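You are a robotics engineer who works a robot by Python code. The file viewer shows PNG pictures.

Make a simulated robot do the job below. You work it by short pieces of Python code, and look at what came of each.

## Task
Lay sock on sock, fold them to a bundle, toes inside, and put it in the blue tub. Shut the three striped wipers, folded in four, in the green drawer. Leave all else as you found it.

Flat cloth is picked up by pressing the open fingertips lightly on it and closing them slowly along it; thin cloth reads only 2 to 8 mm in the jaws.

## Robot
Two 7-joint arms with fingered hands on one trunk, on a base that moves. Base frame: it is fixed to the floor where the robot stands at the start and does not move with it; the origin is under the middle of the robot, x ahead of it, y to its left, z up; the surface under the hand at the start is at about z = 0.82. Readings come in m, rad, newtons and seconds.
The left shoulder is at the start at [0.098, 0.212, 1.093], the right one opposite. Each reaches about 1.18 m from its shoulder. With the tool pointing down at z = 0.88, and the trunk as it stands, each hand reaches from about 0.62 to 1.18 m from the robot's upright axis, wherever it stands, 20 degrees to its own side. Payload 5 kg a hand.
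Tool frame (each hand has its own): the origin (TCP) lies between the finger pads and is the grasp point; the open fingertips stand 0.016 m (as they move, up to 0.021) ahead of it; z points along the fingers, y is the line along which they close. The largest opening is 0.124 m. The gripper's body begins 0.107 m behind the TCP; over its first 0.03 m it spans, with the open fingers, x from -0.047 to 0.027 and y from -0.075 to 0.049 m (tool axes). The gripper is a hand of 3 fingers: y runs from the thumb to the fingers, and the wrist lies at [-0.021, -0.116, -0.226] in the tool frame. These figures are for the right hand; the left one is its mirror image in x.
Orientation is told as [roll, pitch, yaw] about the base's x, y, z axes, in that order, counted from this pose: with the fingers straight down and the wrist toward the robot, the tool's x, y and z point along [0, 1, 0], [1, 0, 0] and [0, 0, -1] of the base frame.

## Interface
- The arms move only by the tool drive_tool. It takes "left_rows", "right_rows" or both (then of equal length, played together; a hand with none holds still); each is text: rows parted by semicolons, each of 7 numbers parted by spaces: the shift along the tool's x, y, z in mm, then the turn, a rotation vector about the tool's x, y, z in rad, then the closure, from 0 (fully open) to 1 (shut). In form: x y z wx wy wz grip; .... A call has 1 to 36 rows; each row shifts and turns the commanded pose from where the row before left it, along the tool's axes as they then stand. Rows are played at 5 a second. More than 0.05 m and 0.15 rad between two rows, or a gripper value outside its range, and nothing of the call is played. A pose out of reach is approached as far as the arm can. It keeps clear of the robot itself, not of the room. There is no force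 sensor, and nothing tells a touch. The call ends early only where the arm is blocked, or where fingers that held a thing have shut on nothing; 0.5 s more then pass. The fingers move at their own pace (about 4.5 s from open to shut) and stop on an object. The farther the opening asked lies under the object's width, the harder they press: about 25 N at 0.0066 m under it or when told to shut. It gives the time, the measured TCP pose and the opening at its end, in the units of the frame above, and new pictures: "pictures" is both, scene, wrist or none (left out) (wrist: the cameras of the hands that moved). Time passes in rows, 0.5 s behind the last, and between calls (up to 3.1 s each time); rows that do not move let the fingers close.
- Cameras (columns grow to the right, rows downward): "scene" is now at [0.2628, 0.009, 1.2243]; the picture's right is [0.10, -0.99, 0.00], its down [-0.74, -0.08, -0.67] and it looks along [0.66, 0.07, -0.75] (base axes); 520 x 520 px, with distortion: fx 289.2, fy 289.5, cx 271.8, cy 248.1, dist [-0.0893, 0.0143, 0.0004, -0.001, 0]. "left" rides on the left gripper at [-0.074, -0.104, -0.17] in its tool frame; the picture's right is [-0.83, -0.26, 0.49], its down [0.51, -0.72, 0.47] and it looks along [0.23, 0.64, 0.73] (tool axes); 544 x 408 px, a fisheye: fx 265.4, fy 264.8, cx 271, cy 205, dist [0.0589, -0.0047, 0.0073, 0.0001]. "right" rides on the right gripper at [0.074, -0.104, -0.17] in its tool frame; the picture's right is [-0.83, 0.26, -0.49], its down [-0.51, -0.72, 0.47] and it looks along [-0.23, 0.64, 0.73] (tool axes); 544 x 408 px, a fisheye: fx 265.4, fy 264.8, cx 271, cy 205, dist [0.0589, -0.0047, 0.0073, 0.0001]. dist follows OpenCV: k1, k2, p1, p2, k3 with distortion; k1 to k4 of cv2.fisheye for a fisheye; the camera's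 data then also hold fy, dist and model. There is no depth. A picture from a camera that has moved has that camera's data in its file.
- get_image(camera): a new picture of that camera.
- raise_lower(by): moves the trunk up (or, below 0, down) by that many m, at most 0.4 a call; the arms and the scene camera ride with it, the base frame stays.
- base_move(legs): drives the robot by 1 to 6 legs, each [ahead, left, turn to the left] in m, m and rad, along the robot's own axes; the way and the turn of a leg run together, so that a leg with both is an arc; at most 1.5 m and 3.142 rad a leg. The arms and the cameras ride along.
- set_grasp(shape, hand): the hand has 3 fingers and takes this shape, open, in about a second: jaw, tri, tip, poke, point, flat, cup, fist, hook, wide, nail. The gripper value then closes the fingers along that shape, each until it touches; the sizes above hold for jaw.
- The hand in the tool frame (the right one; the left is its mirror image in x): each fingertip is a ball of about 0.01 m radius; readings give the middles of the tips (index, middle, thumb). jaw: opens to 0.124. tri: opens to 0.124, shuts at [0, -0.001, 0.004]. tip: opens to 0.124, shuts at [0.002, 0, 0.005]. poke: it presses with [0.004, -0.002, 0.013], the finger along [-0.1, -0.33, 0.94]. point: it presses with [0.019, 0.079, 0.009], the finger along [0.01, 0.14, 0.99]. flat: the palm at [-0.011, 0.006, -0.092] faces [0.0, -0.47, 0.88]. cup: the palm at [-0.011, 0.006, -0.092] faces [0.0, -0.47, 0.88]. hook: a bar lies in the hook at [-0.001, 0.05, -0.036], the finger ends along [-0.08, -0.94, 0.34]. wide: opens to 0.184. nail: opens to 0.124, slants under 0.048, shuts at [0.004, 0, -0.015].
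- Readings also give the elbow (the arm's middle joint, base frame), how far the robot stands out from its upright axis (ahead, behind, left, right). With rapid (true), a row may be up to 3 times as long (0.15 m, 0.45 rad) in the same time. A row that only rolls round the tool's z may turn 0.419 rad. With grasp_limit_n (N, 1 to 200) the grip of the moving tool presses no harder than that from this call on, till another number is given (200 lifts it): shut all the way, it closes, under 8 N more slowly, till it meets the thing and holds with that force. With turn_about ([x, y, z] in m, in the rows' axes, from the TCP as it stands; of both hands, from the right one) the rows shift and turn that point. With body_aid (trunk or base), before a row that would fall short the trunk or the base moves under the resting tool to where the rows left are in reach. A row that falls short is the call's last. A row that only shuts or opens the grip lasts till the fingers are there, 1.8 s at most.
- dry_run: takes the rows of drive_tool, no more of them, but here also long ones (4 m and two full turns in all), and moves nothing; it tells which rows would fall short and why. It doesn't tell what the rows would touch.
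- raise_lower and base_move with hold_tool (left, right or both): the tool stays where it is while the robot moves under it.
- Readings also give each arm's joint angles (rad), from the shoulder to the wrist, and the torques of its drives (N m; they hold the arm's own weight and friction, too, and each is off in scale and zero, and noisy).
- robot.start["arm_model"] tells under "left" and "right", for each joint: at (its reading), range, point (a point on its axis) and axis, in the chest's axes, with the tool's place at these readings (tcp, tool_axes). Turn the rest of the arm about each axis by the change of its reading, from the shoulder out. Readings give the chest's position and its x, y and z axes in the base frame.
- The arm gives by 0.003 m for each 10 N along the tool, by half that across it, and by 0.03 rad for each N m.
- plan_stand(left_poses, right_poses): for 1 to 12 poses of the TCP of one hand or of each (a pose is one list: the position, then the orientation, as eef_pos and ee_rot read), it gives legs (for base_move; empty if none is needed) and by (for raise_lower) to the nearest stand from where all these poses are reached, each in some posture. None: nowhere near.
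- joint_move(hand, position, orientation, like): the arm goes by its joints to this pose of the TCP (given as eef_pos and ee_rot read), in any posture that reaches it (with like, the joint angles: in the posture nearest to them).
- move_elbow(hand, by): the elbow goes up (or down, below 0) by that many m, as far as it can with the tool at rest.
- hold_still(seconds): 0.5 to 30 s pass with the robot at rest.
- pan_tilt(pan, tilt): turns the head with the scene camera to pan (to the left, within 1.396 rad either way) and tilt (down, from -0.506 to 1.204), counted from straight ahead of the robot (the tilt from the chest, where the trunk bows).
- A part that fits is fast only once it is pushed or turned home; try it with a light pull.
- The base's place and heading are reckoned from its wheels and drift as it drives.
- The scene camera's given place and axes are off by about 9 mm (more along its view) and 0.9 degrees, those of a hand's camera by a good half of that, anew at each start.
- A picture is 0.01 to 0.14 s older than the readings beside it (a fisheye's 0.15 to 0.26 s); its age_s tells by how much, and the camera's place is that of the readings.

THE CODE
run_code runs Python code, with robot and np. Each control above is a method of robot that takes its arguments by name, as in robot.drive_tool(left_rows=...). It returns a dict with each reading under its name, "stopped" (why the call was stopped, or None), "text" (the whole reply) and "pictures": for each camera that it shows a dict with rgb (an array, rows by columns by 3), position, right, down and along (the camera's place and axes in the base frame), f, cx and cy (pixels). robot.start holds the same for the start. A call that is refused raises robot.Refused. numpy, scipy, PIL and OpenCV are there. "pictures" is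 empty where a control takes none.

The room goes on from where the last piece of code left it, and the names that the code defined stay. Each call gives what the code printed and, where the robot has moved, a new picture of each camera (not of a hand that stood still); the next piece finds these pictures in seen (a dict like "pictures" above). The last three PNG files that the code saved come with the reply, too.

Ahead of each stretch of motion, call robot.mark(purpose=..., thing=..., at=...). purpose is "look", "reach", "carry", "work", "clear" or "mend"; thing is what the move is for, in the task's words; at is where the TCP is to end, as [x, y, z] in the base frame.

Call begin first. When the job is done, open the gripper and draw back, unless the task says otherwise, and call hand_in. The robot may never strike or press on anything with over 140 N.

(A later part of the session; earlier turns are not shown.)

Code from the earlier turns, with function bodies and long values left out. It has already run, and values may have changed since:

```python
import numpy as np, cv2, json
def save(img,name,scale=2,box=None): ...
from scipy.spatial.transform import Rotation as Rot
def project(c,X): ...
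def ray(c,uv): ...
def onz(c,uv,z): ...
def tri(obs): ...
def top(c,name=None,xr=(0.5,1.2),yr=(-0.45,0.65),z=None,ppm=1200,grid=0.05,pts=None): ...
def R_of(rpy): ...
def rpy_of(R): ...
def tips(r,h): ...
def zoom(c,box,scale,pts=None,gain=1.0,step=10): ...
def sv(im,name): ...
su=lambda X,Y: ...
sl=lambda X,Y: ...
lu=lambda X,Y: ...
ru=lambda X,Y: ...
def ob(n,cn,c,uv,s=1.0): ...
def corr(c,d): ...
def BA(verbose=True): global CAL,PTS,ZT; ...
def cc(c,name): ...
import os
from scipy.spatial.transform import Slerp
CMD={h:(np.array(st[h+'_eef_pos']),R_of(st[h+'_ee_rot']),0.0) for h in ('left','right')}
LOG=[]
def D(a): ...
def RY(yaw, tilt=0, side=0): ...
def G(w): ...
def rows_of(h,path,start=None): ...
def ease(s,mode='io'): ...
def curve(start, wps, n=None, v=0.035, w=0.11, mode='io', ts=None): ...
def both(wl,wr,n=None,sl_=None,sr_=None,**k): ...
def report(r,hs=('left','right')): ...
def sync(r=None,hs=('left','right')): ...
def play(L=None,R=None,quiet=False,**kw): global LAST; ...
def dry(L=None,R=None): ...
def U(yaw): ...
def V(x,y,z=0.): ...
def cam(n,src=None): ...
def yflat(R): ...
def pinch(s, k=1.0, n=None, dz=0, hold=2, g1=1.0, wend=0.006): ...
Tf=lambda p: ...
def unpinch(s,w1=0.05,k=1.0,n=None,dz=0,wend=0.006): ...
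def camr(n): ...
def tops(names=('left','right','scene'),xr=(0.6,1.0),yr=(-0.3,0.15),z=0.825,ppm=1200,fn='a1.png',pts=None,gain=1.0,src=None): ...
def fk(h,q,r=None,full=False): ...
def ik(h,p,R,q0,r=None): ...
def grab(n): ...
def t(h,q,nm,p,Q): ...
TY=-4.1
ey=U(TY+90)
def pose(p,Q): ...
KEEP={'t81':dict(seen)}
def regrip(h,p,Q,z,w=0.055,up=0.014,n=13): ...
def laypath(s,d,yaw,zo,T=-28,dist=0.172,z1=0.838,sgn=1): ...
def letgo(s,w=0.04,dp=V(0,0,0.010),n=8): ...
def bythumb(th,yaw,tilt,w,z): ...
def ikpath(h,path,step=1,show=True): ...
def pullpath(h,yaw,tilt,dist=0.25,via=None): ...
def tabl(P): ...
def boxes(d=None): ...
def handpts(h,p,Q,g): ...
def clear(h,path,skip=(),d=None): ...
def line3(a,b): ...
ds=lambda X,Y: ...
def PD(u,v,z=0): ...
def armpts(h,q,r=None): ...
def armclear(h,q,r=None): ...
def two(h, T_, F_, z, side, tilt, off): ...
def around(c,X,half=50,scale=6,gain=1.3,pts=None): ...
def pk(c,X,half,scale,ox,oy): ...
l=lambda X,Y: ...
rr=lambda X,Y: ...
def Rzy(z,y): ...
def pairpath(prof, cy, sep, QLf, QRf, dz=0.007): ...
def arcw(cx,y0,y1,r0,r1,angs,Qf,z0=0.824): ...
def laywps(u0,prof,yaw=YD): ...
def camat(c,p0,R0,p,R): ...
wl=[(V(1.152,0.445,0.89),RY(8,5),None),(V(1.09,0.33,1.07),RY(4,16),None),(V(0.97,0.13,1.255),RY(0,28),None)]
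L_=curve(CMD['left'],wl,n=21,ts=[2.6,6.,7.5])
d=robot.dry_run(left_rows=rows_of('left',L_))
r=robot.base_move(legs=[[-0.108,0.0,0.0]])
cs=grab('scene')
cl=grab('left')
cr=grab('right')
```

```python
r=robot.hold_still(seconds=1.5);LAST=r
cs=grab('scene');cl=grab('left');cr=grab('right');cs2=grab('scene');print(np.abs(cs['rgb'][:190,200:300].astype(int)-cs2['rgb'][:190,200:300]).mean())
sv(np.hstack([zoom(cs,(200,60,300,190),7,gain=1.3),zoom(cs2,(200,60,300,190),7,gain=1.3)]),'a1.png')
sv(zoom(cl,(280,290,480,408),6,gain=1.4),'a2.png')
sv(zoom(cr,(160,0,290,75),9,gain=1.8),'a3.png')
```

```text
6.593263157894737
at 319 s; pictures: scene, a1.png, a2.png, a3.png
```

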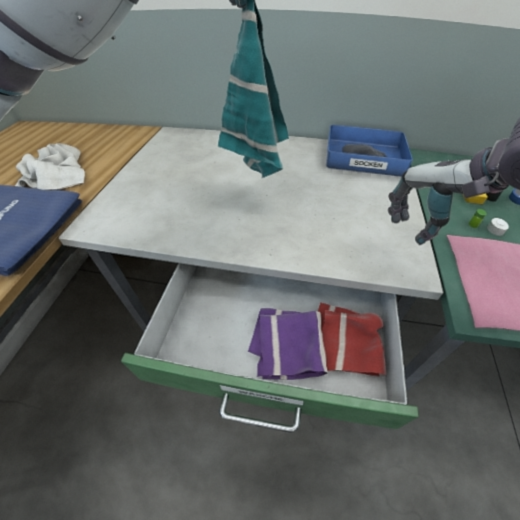

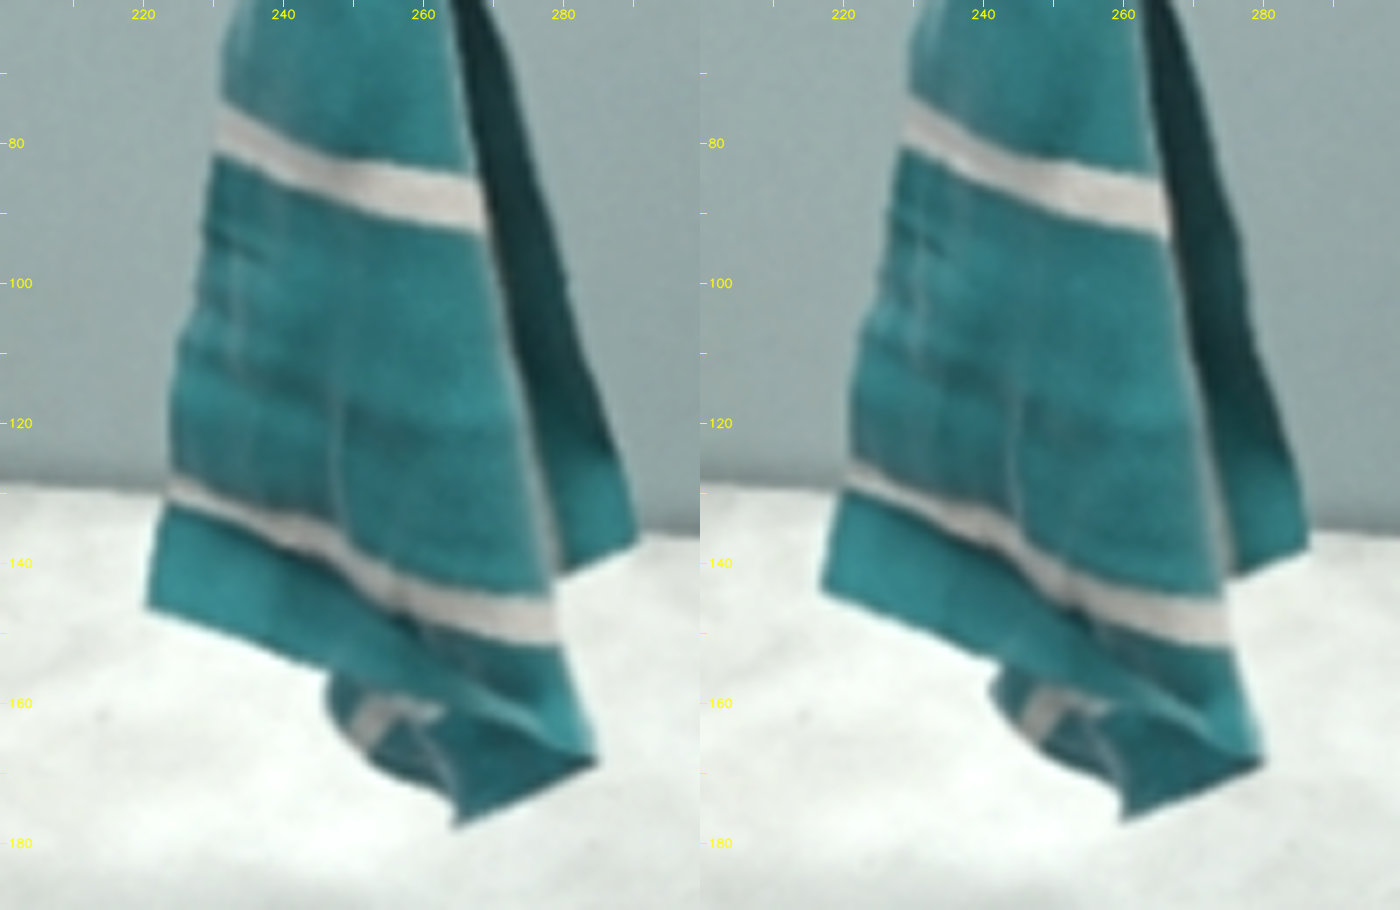

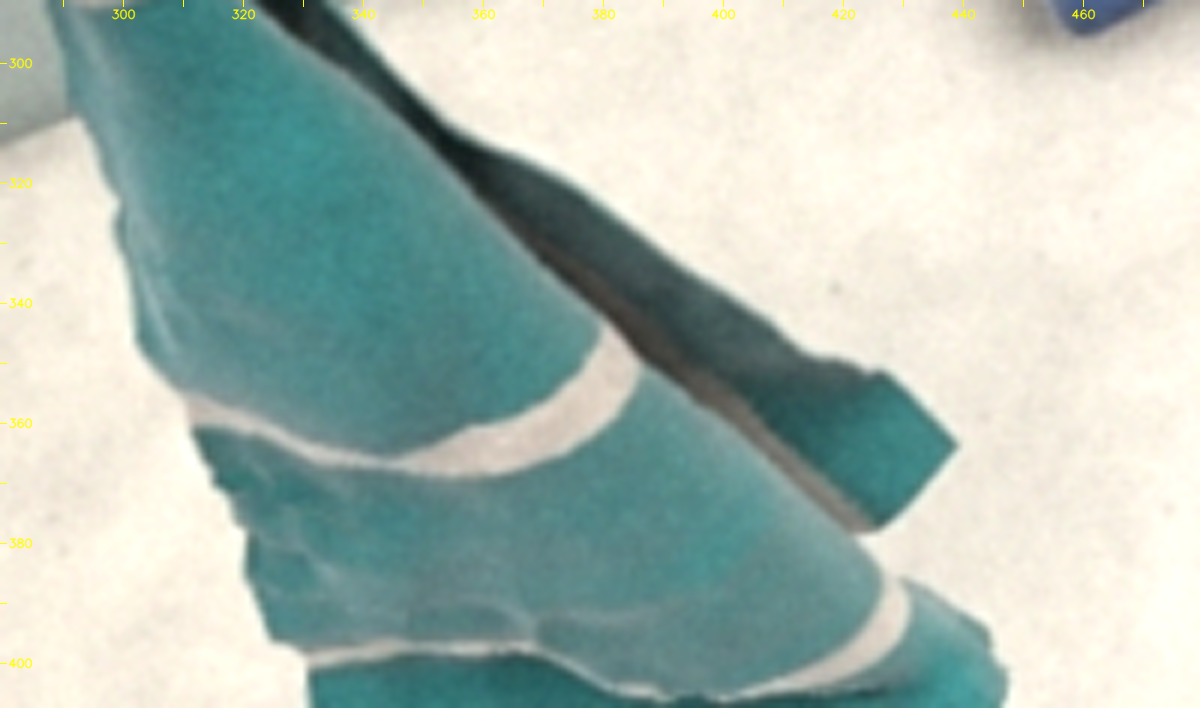

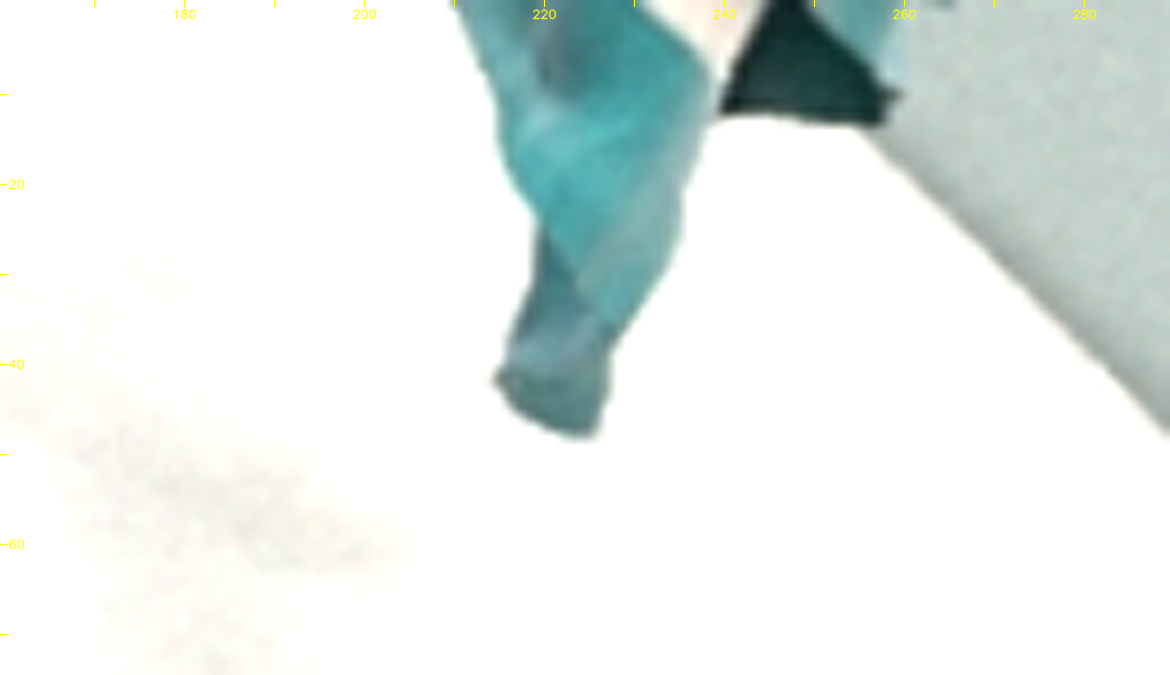

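```python
print('K4',tri([(cs,(290.5,137)),(cl,(439,363))]),tri([(cs2,(286.5,138)),(cl,(439,363))]))
print('bottom edge at stripe',tri([(cs,(279,142)),(cl,(425,378))]),tri([(cs2,(275,142)),(cl,(425,378))]))
print('fold',tri([(cs,(285,168.5)),(cr,(227,37))]))
K=V(0.87,0.05,0.98);qr=LAST['right_joint angles'];print(qr)
qn=np.array([1.5,0.8,-0.9,1.6,0.9,-1.0,0.6])
for yaw,tilt,side in [(0,0,45),(0,0,60),(0,10,45),(-20,0,55),(-40,0,60),(0,-15,50),(20,0,50)]:
    Q=RY(yaw,tilt,side)
    a=ik('right',K,Q,qr);b=ik('right',K,Q,qn)
    print(yaw,tilt,side,Q[:,2].round(2),'flip',a[0].round(2),round(a[1],3),round(a[2],2),'norm',b[0].round(2),round(b[1],3))
```

```text
K4 (array([0.8438, 0.0385, 1.0136]), [0.0013, 0.0013]) (array([0.8445, 0.0427, 1.0109]), [0.0031, 0.0031])
bottom edge at stripe (array([0.8381, 0.0623, 1.0034]), [0.0008, 0.0008]) (array([0.8377, 0.0667, 1.0033]), [0.0035, 0.0035])
fold (array([0.8101, 0.0449, 0.9532]), [0.0017, 0.0017])
[2.196, 1.136, -1.738, 2.122, -1.955, 0.923, -2.503]
0 0 45 [ 0.    0.71 -0.71] flip [ 1.95  0.65 -1.47  1.64 -2.02  0.65 -1.73] 0.0 0.0 norm [ 1.5   0.47 -0.8   1.64  0.94 -1.04  1.11] 0.0
0 0 60 [ 0.    0.87 -0.5 ] flip [ 1.82  0.69 -1.38  1.63 -1.95  0.43 -1.74] 0.0 0.0 norm [ 1.39  0.48 -0.72  1.63  1.06 -0.83  1.08] 0.0
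0 10 45 [ 0.12  0.71 -0.7 ] flip [ 1.81  0.66 -1.33  1.71 -2.3   0.63 -1.68] 0.0 0.0 norm [ 1.43  0.47 -0.76  1.71  0.8  -0.93  1.07] 0.0
-20 0 55 [ 0.28  0.77 -0.57] flip [ 1.67  0.62 -1.19  1.8  -2.6   0.88 -1.16] 0.0 0.0 norm [ 1.29  0.36 -0.63  1.8   0.47 -1.1   1.5 ] 0.0
-40 0 60 [ 0.56  0.66 -0.5 ] flip [ 2.12  0.57 -1.81  1.87 -2.86  1.1  -0.28] 0.0 0.0 norm [ 1.17  0.19 -0.58  1.87 -0.02 -1.25  1.76] 0.0
0 -15 50 [-0.17  0.77 -0.62] flip [ 2.01  0.62 -1.53  1.53 -1.61  0.69 -1.85] 0.0 0.0 norm [ 1.56  0.45 -0.8   1.53  1.15 -1.14  1.17] 0.0
20 0 50 [-0.26  0.72 -0.64] flip [ 1.86  0.6  -1.33  1.41 -1.3   0.69 -2.62] 0.0 0.0 norm [ 1.53  0.42 -0.74  1.41  1.42 -1.05  0.55] 0.0
at 319 s; pictures: none, as the robot has not moved
```

```python
QG=RY(6,0,60);GP=V(0.846,0.052,1.019);pre=GP-0.075*QG[:,2]
R_=curve(CMD['right'],[(V(0.78,-0.13,1.01),RY(14,2,30),G(0.04)),(pre,QG,G(0.034))],n=14)
Q_=ikpath('right',R_+[(GP,QG,0.7)]);d=robot.dry_run(right_rows=rows_of('right',R_+[(GP,QG,0.7)]));print(d['text'][:200],pre)
assert d['text'].startswith('every')
robot.mark(purpose='reach',thing='teal striped wiper: second corner',at=list(map(float,GP.round(3))))
play(None,R_);
```

```text
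min [ 1.99  0.72 -1.73  1.65 -1.91  0.36 -2.5 ] max [ 2.2   1.13 -1.5   2.09 -1.37  0.91 -1.96] err 0.0
every row is in reach
right fingertips at the last pose, as now bent (base frame): [[0.876, 0.063, 1.025], [0.877, 0.052, 1.004], [0.812, 0.052, 1.018]] [ 0.8528 -0.0126  1.0565]
r t=325.5 [ 0.8528 -0.0124  1.0566] err mm [0.  0.2 0.1] rot 0.004 w 0.0345 tipz [1.061  1.04   1.0535] tq [39.19, 1.5, 18.48, 5.18]
at 326 s; pictures: scene, right
```

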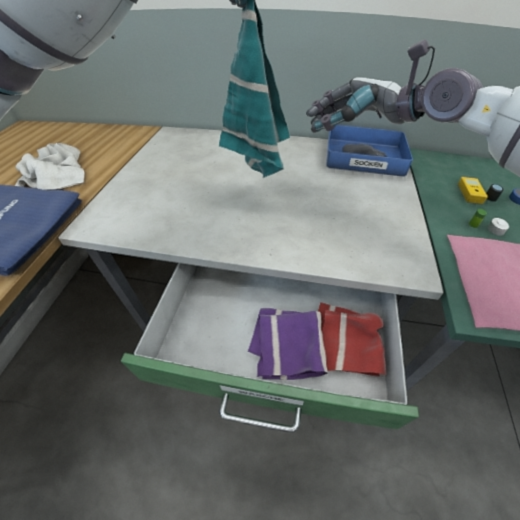

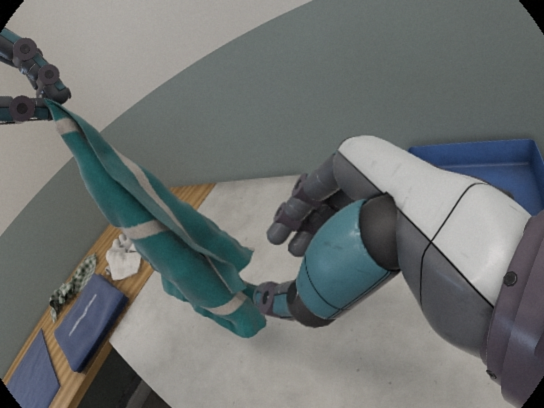

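```python
S=[];Rr=[];Ll=[]
for i in range(3):
    S.append(grab('scene'));Rr.append(grab('right'));Ll.append(grab('left'))
sv(np.hstack([zoom(c,(190,190,290,340),6,gain=1.6) for c in Rr]),'a1.png')
sv(np.hstack([zoom(c,(255,95,315,185),10,gain=1.4) for c in S]),'a2.png')
sv(np.hstack([zoom(c,(385,320,485,408),6,gain=1.4) for c in Ll]),'a3.png')
```

```text
at 326 s; pictures: a1.png, a2.png, a3.png
```

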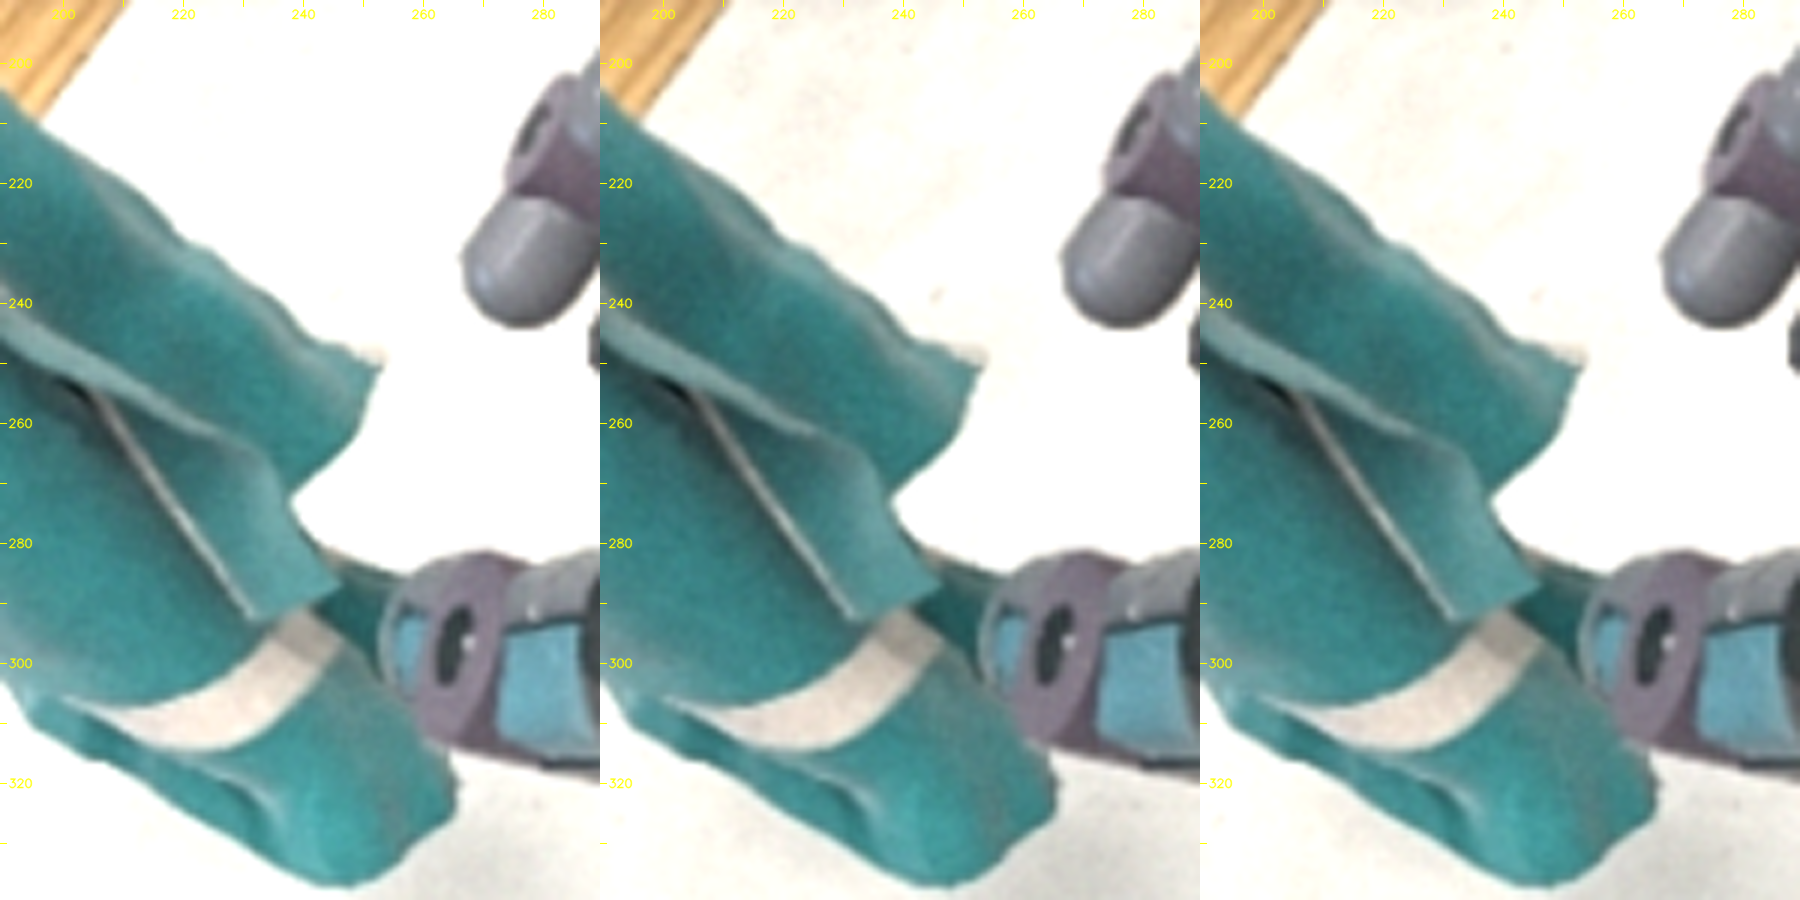

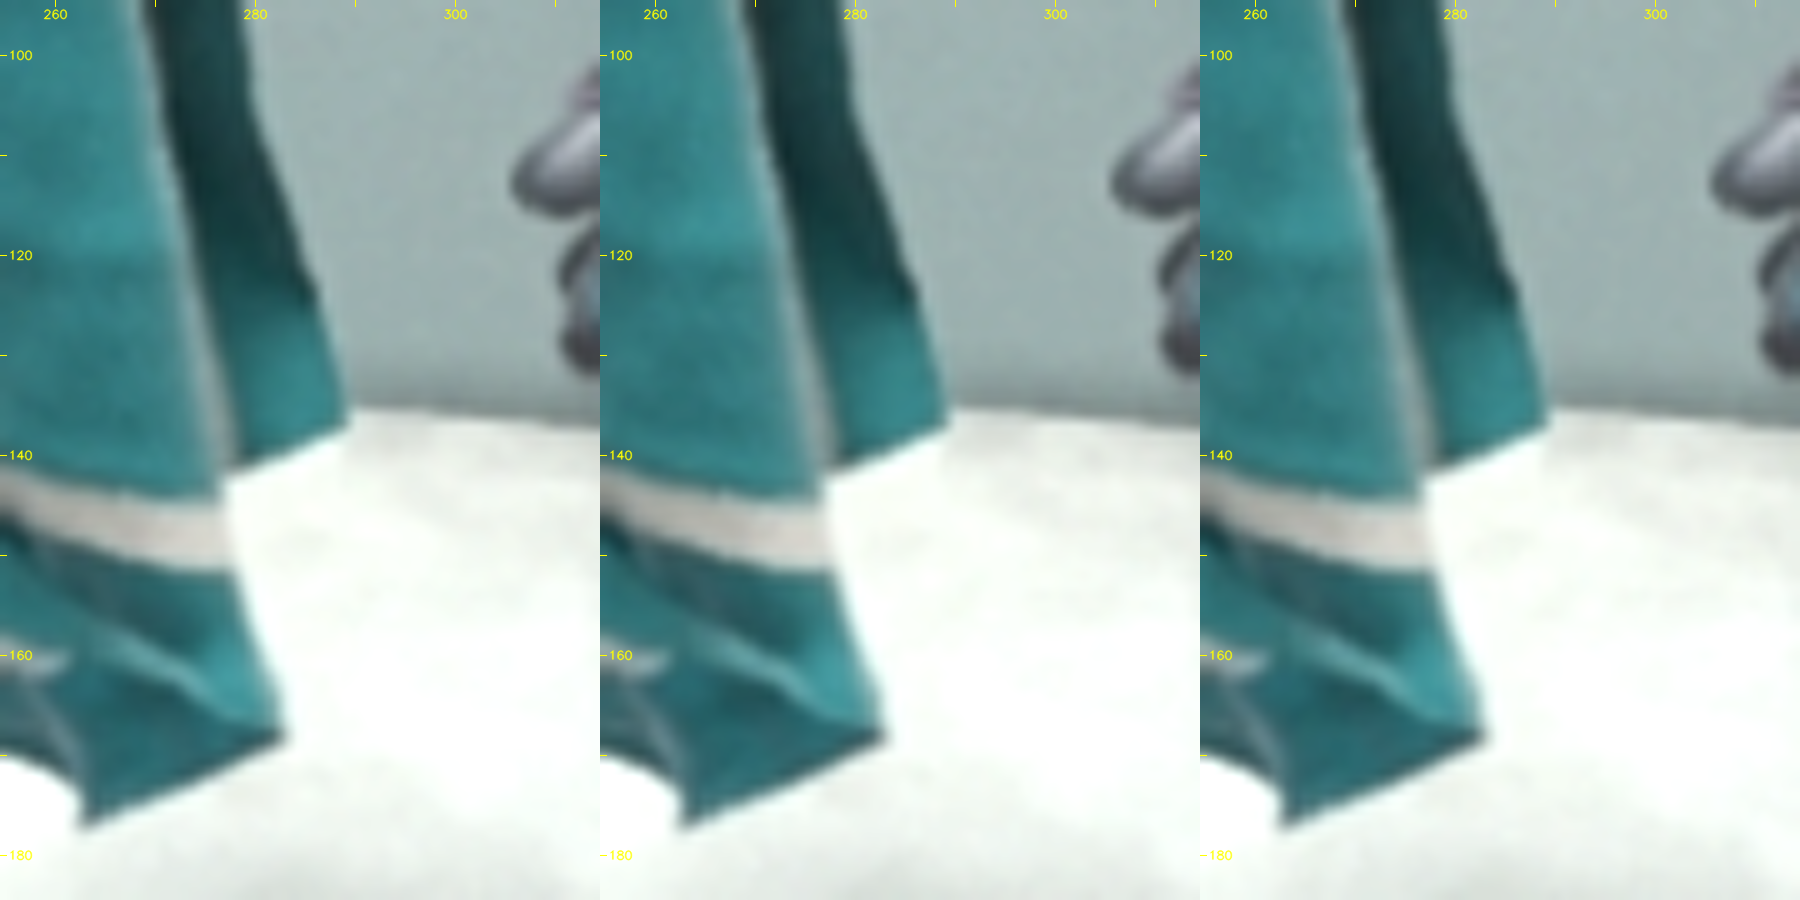

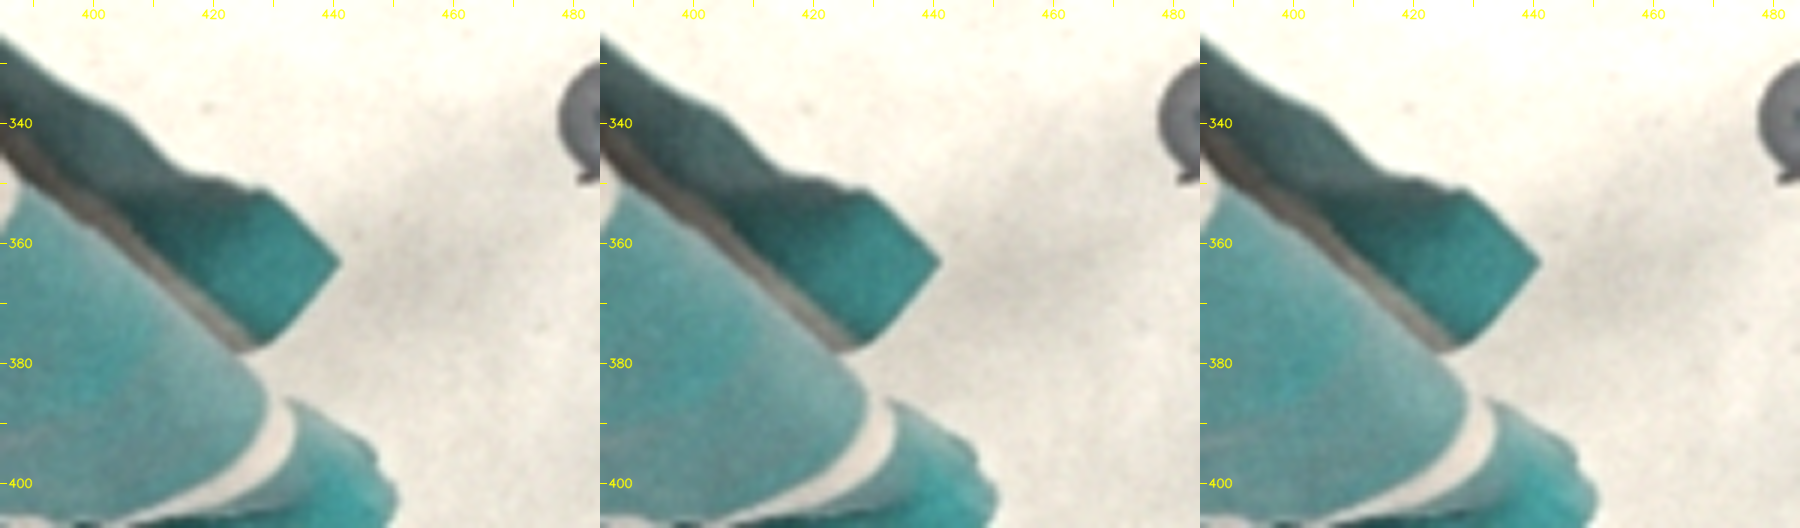

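```python
cs,cr,cl=S[0],Rr[0],Ll[0]
K4=tri([(cr,(246,286.5)),(cs,(289.5,136.8)),(cl,(441.5,363))]);print('K4',K4,tri([(cr,(246,286.5)),(cl,(441.5,363))]))
print('stripe',tri([(cr,(232,293)),(cs,(278,141.7)),(cl,(427,378))]))
print('kink',tri([(cr,(233,266)),(cs,(286,123)),(cl,(429,351))]))
print('front cone stripe',tri([(cr,(238,291)),(cs,(276.5,145)),(cl,(429,385))]))
tp=tips(LAST,'right');print(tp)
sv(np.hstack([zoom(cl,(440,290,540,400),7,pts=tp),zoom(cs,(295,95,345,150),14,pts=tp),zoom(cr,(230,210,330,320),7,pts=tp)]),'a1.png')
```

```text
K4 (array([0.8418, 0.0393, 1.0175]), [0.0043, 0.0028, 0.0023]) (array([0.8405, 0.0377, 1.0234]), [0.0023, 0.0023])
stripe (array([0.8363, 0.0632, 1.0074]), [0.004, 0.0028, 0.0024])
kink (array([0.8525, 0.047 , 1.0412]), [0.002, 0.0019, 0.0022])
front cone stripe (array([0.8372, 0.0652, 0.9978]), [0.009, 0.0024, 0.0079])
[[ 0.8784 -0.0014  1.061 ]
 [ 0.8797 -0.0128  1.04  ]
 [ 0.8233 -0.012   1.0535]]
at 326 s; pictures: none, as the robot has not moved
```

```python
im=np.hstack([zoom(cl,(440,290,540,400),7,pts=tp),zoom(cs,(295,95,345,150),14,pts=tp),zoom(cr,(230,210,330,320),7,pts=tp)]);print(im.shape,os.getcwd());sv(im,'b1.png')
```

```text
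(770, 2100, 3) /workdir/runs/start0
at 326 s; pictures: none, as the robot has not moved
```

```python
sv(cv2.resize(im,None,fx=0.8,fy=0.8),'a1.png')
```

```text
at 326 s; pictures: a1.png
```

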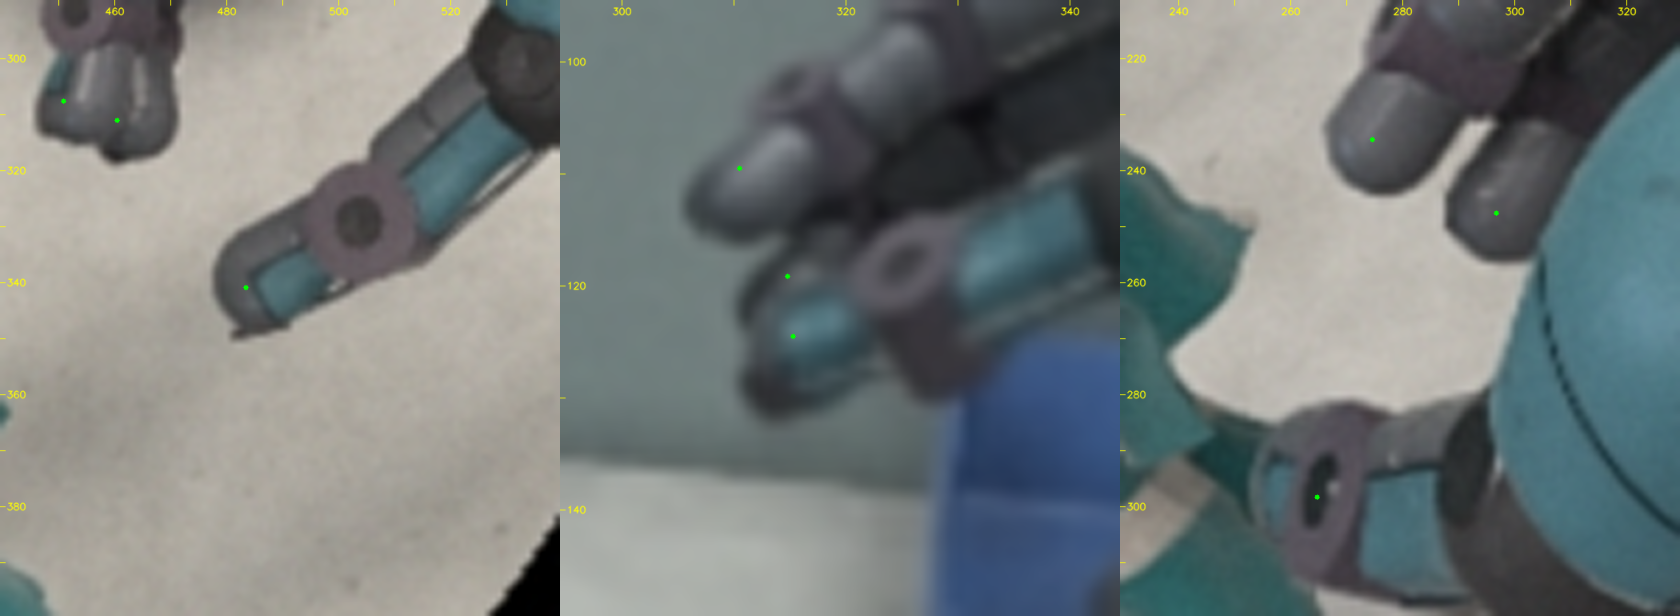

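```python
GP=V(0.8445,0.051,1.027)
a=curve(CMD['right'],[(GP-0.03*QG[:,2],QG,G(0.029)),(GP,QG,G(0.028))],n=6)
a+=[(GP,QG,g) for g in np.linspace(G(0.028),1,6)[1:]]+[(GP,QG,1.0)]
r=play(None,a)
cs,cr,cl=grab('scene'),grab('right'),grab('left')
sv(np.hstack([zoom(cr,(220,200,330,330),6,gain=1.6),cv2.copyMakeBorder(zoom(cl,(385,290,505,408),6,gain=1.4),0,780-708,0,0,0),zoom(cs,(265,100,315,165),12,gain=1.4)]),'a1.png')
```

```text
r t=330.0 [0.8435 0.0511 1.0278] err mm [-1.   0.1  0.8] rot 0.003 w 0.0052 tipz [1.0332 1.0137 1.0276] tq [40.18, 0.27, 18.99, 4.79]
at 330 s; pictures: scene, right, a1.png
```

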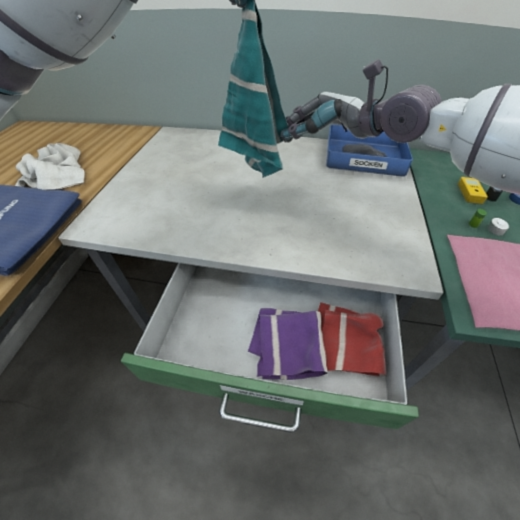

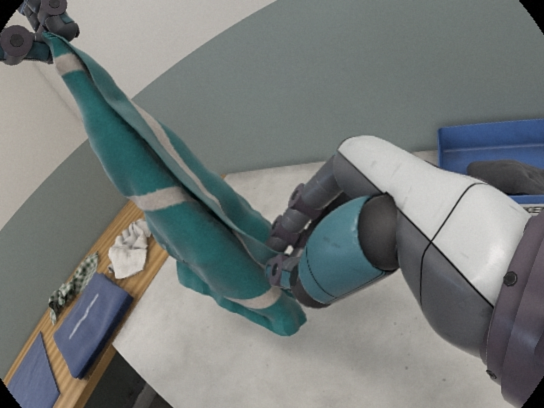

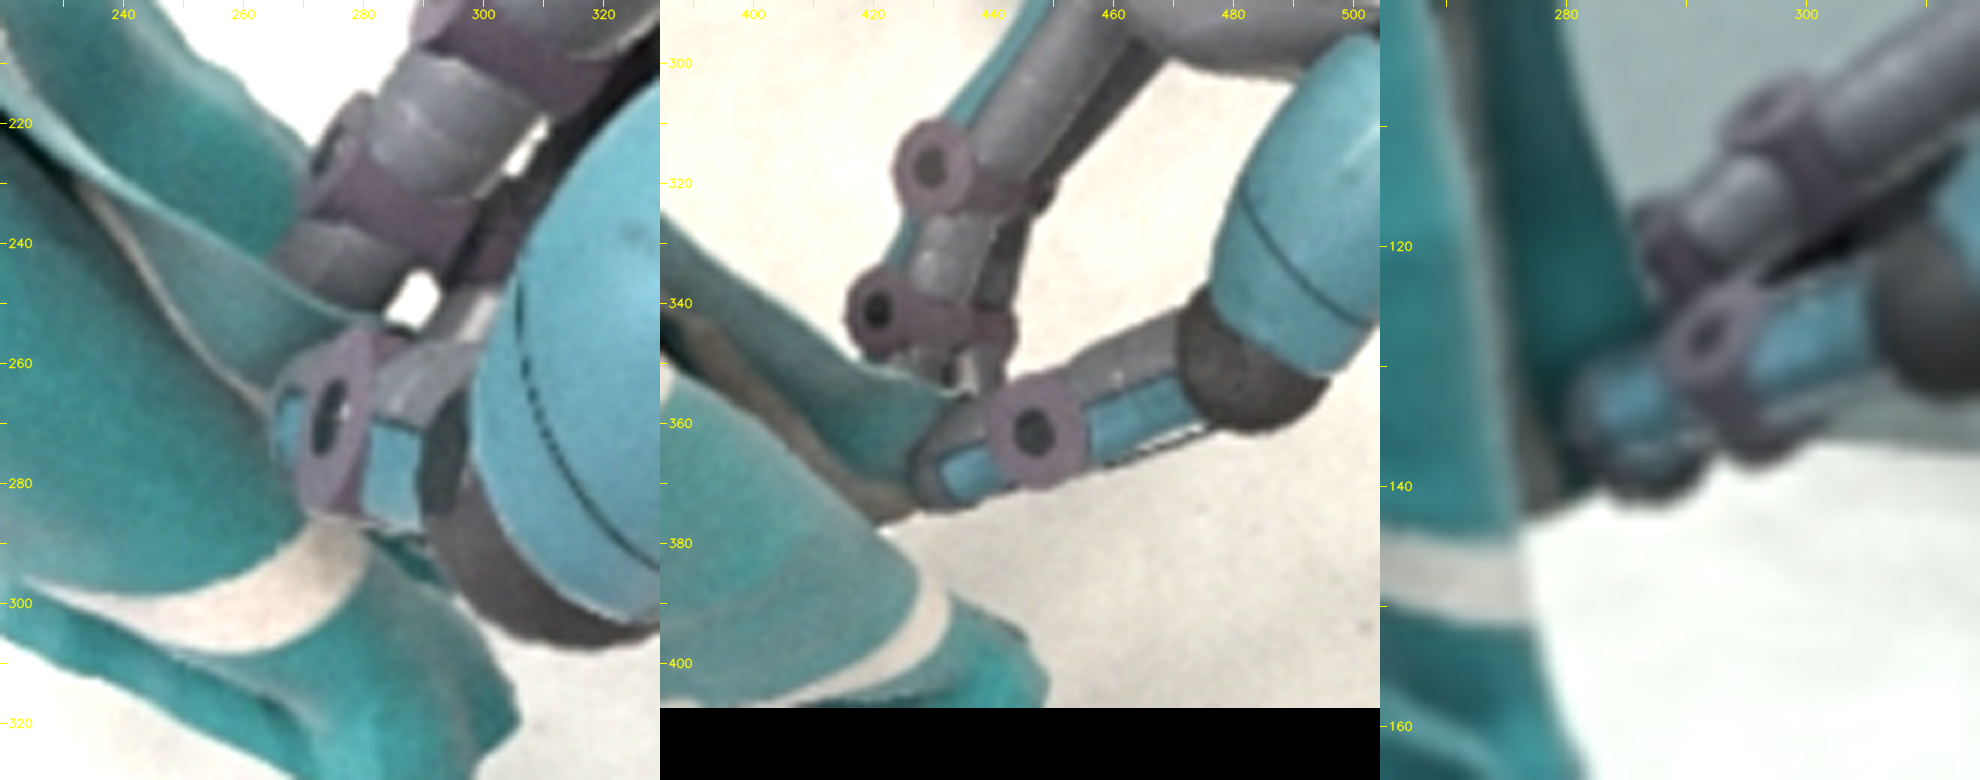

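```python
pL,QL0,_=CMD['left'];pR,QR0,_=CMD['right']
m0=(pL+pR)/2;d0=pR-pL;m1=V(0.725,0.125,1.155);d1=V(0,0,0.007)-ey*0.245
QL=RY(TY,8,-8);QR=RY(TY,0,8)
wl=[];wr=[]
for k in (0.25,0.5,0.75,1):
    d=d0*(1-k)+d1*k;d*=(np.linalg.norm(d0)*(1-k)+np.linalg.norm(d1)*k)/np.linalg.norm(d);m=m0+(m1-m0)*k+V(0,0,0.012*np.sin(np.pi*k))
    wl.append((m-d/2,Slerp([0,1],Rot.from_matrix([QL0,QL]))(k).as_matrix(),None));wr.append((m+d/2,Slerp([0,1],Rot.from_matrix([QR0,QR]))(k).as_matrix(),None))
L_,R_=both(wl,wr,n=18,ts=[1.,1,1,1]);print([round(float(np.linalg.norm(a[0]-b[0])),3) for a,b in zip(L_,R_)])
ikpath('left',L_);ikpath('right',R_)
d=robot.dry_run(left_rows=rows_of('left',L_),right_rows=rows_of('right',R_));print(d['text'][:200]);assert d['text'].startswith('every')
robot.mark(purpose='work',thing='teal striped wiper: spread and lay out',at=list(map(float,L_[-1][0].round(3))))
play(L_,R_);
```

```text
[0.241, 0.241, 0.241, 0.241, 0.242, 0.243, 0.243, 0.243, 0.243, 0.243, 0.243, 0.244, 0.244, 0.244, 0.245, 0.245, 0.245, 0.245]
  min [ 1.75  0.64 -0.89  1.84  0.64 -1.56  0.8 ] max [ 1.97  0.98 -0.71  2.03  1.12 -1.53  0.86] err 0.0
  min [ 2.06  0.62 -1.72  1.69 -1.85  0.37 -1.9 ] max [ 2.6   0.78 -1.61  1.95 -1.64  1.33 -1.64] err 0.0
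every row is in reach
left fingertips at the last pose, as now bent (base frame): [[0.742, 0.235, 1.15], [0.739, 0.262, 1.148], [0.73, 0.248, 1.15]]
right fingertips at the last pose, as now bent (bas
l t=334.3 [0.7331 0.2474 1.1516] err mm [-0.7  0.2  0.1] rot 0.004 w 0.0 tipz [1.1496 1.1475 1.1499] tq [36.27, 9.93, 14.24, 1.0]
r t=334.3 [0.7152 0.0025 1.1591] err mm [-1.  -0.3  0.6] rot 0.004 w 0.0043 tipz [1.1563 1.1556 1.159 ] tq [33.78, -3.01, 16.29, -3.58]
at 334 s; pictures: scene, right, left
```

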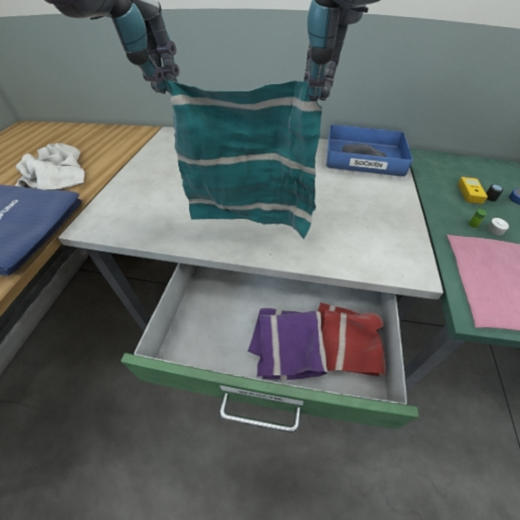

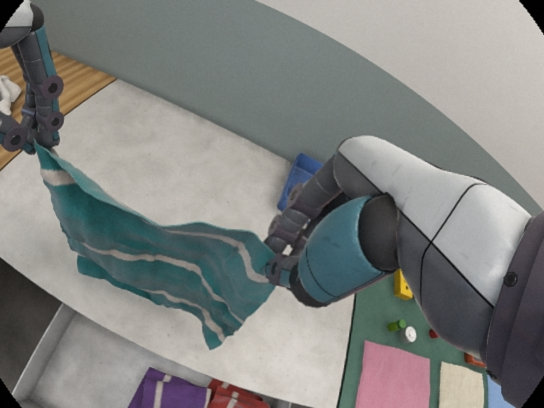

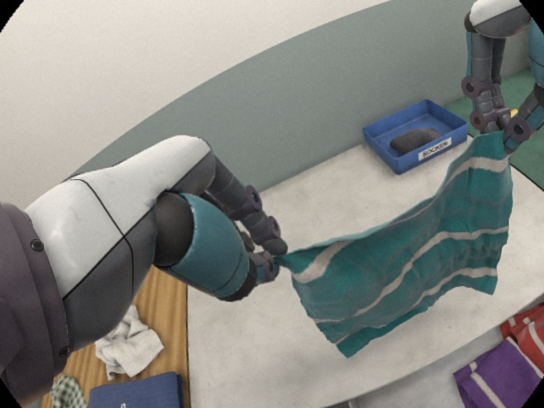

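```python
cs,cl,cr=grab('scene'),grab('left'),grab('right')
sv(zoom(cs,(150,65,340,250),6,gain=1.3),'a1.png')
sv(zoom(cl,(260,110,535,370),4,gain=1.4),'a2.png')
sv(zoom(cr,(20,125,300,360),4,gain=1.5),'a3.png')
```

```text
at 336 s; pictures: a1.png, a2.png, a3.png
```

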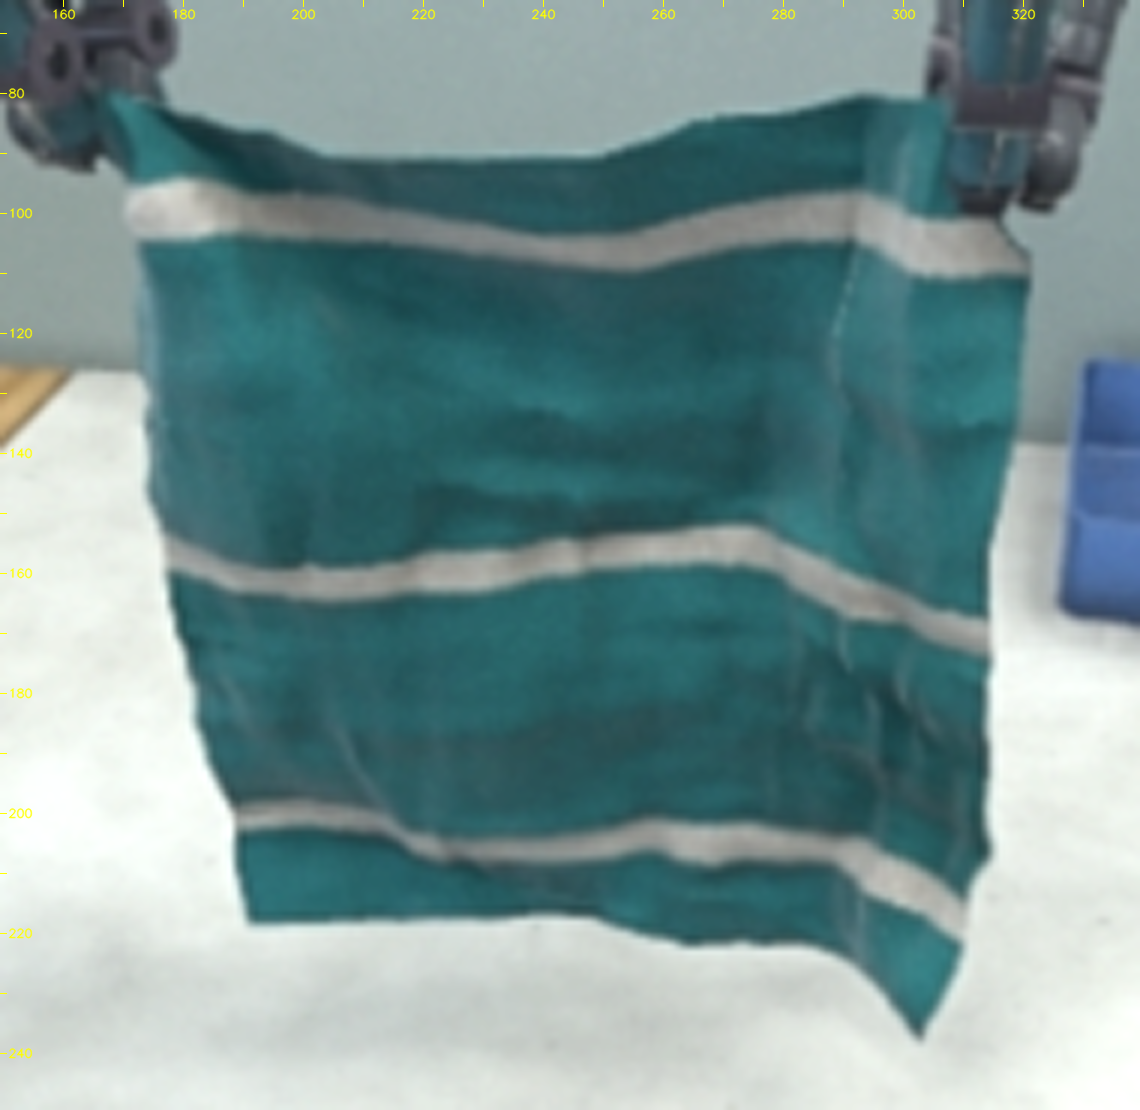

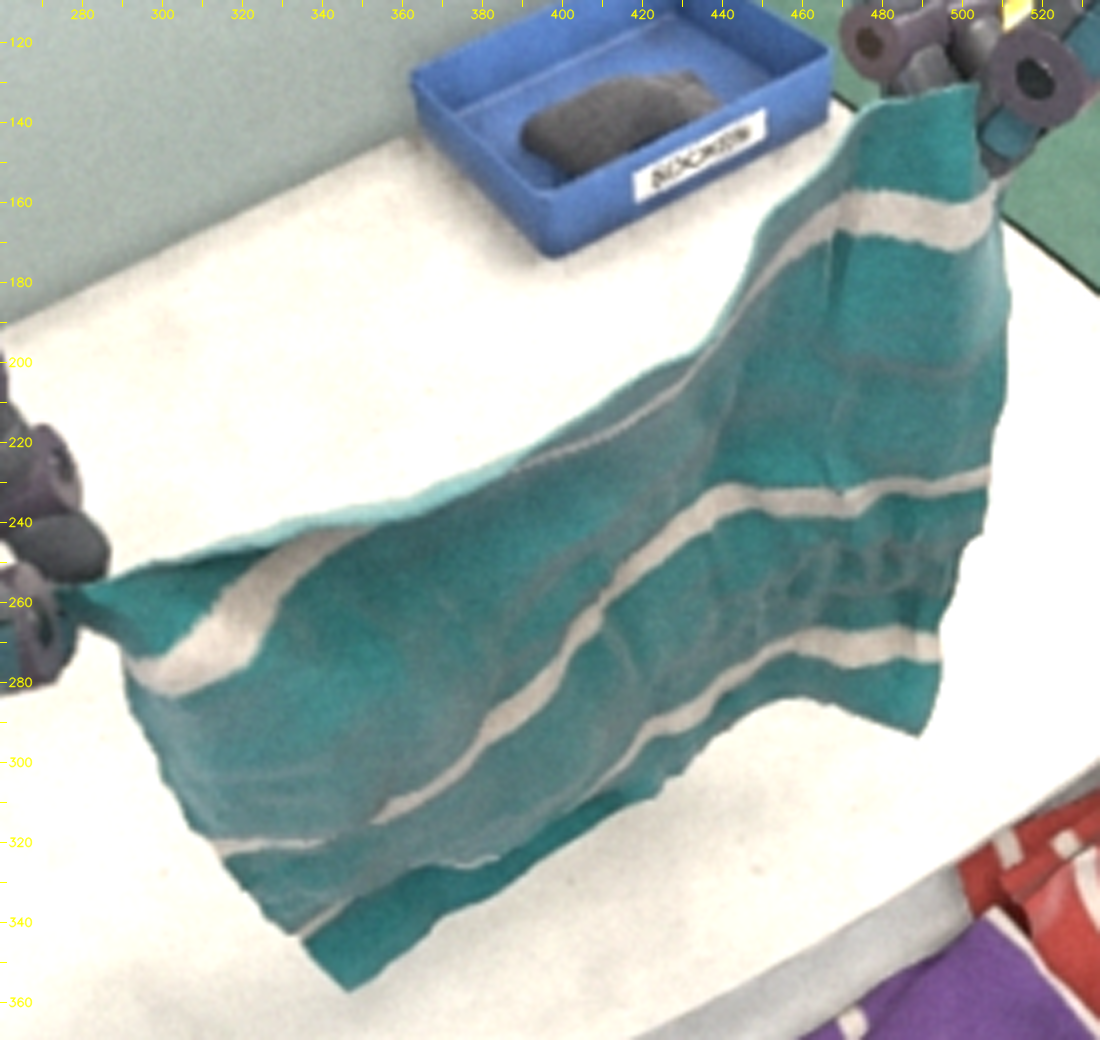

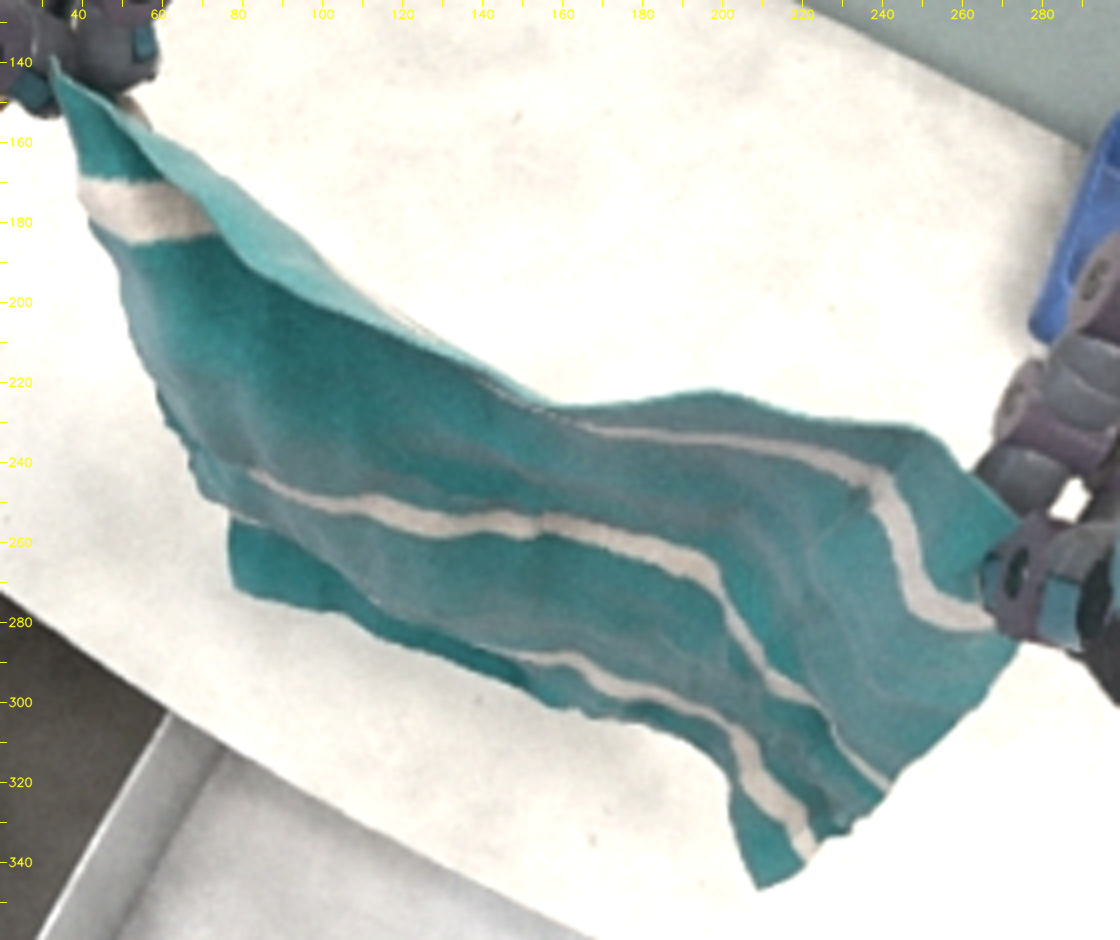

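```python
print('BL',tri([(cs,(191,218)),(cl,(347,357)),(cr,(79,272))]));print('BR',tri([(cs,(303,238)),(cl,(489,293)),(cr,(209,347))]))
print('midL',tri([(cs,(177,156.5)),(cl,(314,322))]),'midR',tri([(cs,(314,171)),(cl,(507,228)),(cr,(242,321))]))
cy=float(tabl(m1)[0,1]);print(cy)
prof=[(0.055,1.115),(0.068,1.074),(0.12,1.046),(0.18,1.006),(0.235,0.962),(0.272,0.930)]
seps=[0.252,0.257,0.259,0.26,0.26,0.26]
wl=[(PD(u,cy+s/2,z),RY(TY,8-8*i/5,-8),None) for i,((u,z),s) in enumerate(zip(prof,seps))]
wr=[(PD(u,cy-s/2,z+0.007),RY(TY,0,8),None) for (u,z),s in zip(prof,seps)]
L_,R_=both(wl,wr,n=20,ts=[1.3,1.3,1.6,1.9,1.9,1.4])
ikpath('left',L_);ikpath('right',R_)
d=robot.dry_run(left_rows=rows_of('left',L_),right_rows=rows_of('right',R_));print(d['text'][:100]);assert d['text'].startswith('every')
play(L_,R_);
```

```text
BL (array([0.6988, 0.2392, 0.8888]), [0.001, 0.001, 0.0009])
BR (array([ 0.67  , -0.0056,  0.8823]), [0.0006, 0.0005, 0.0004])
midL (array([0.7213, 0.2464, 1.0258]), [0.0006, 0.0006]) midR (array([ 0.6947, -0.0122,  1.0274]), [0.0004, 0.0004, 0.0006])
0.10126314181271408
  min [ 1.61  0.71 -0.88  1.46  0.96 -1.52  0.54] max [ 1.73  1.06 -0.7   2.13  1.13 -1.25  0.85] err 0.0
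  min [ 2.29  0.48 -1.89  1.52 -2.    0.98 -1.78] max [ 2.62  0.64 -1.74  2.06 -1.78  1.32 -1.52] err 0.0
every row is in reach
left fingertips at the last pose, as now bent (base frame): [[0.93, 0.229, 0.9
l t=340.1 [0.921  0.2411 0.9308] err mm [-0.8 -0.1  0.8] rot 0.005 w 0.0 tipz [0.9276 0.9262 0.9295] tq [46.71, 11.59, 15.85, 5.9]
r t=340.1 [ 0.9013 -0.0176  0.9381] err mm [-1.9  0.5  1.1] rot 0.004 w 0.0043 tipz [0.9353 0.9346 0.9374] tq [44.08, -0.89, 16.38, 0.62]
at 340 s; pictures: scene, right, left
```

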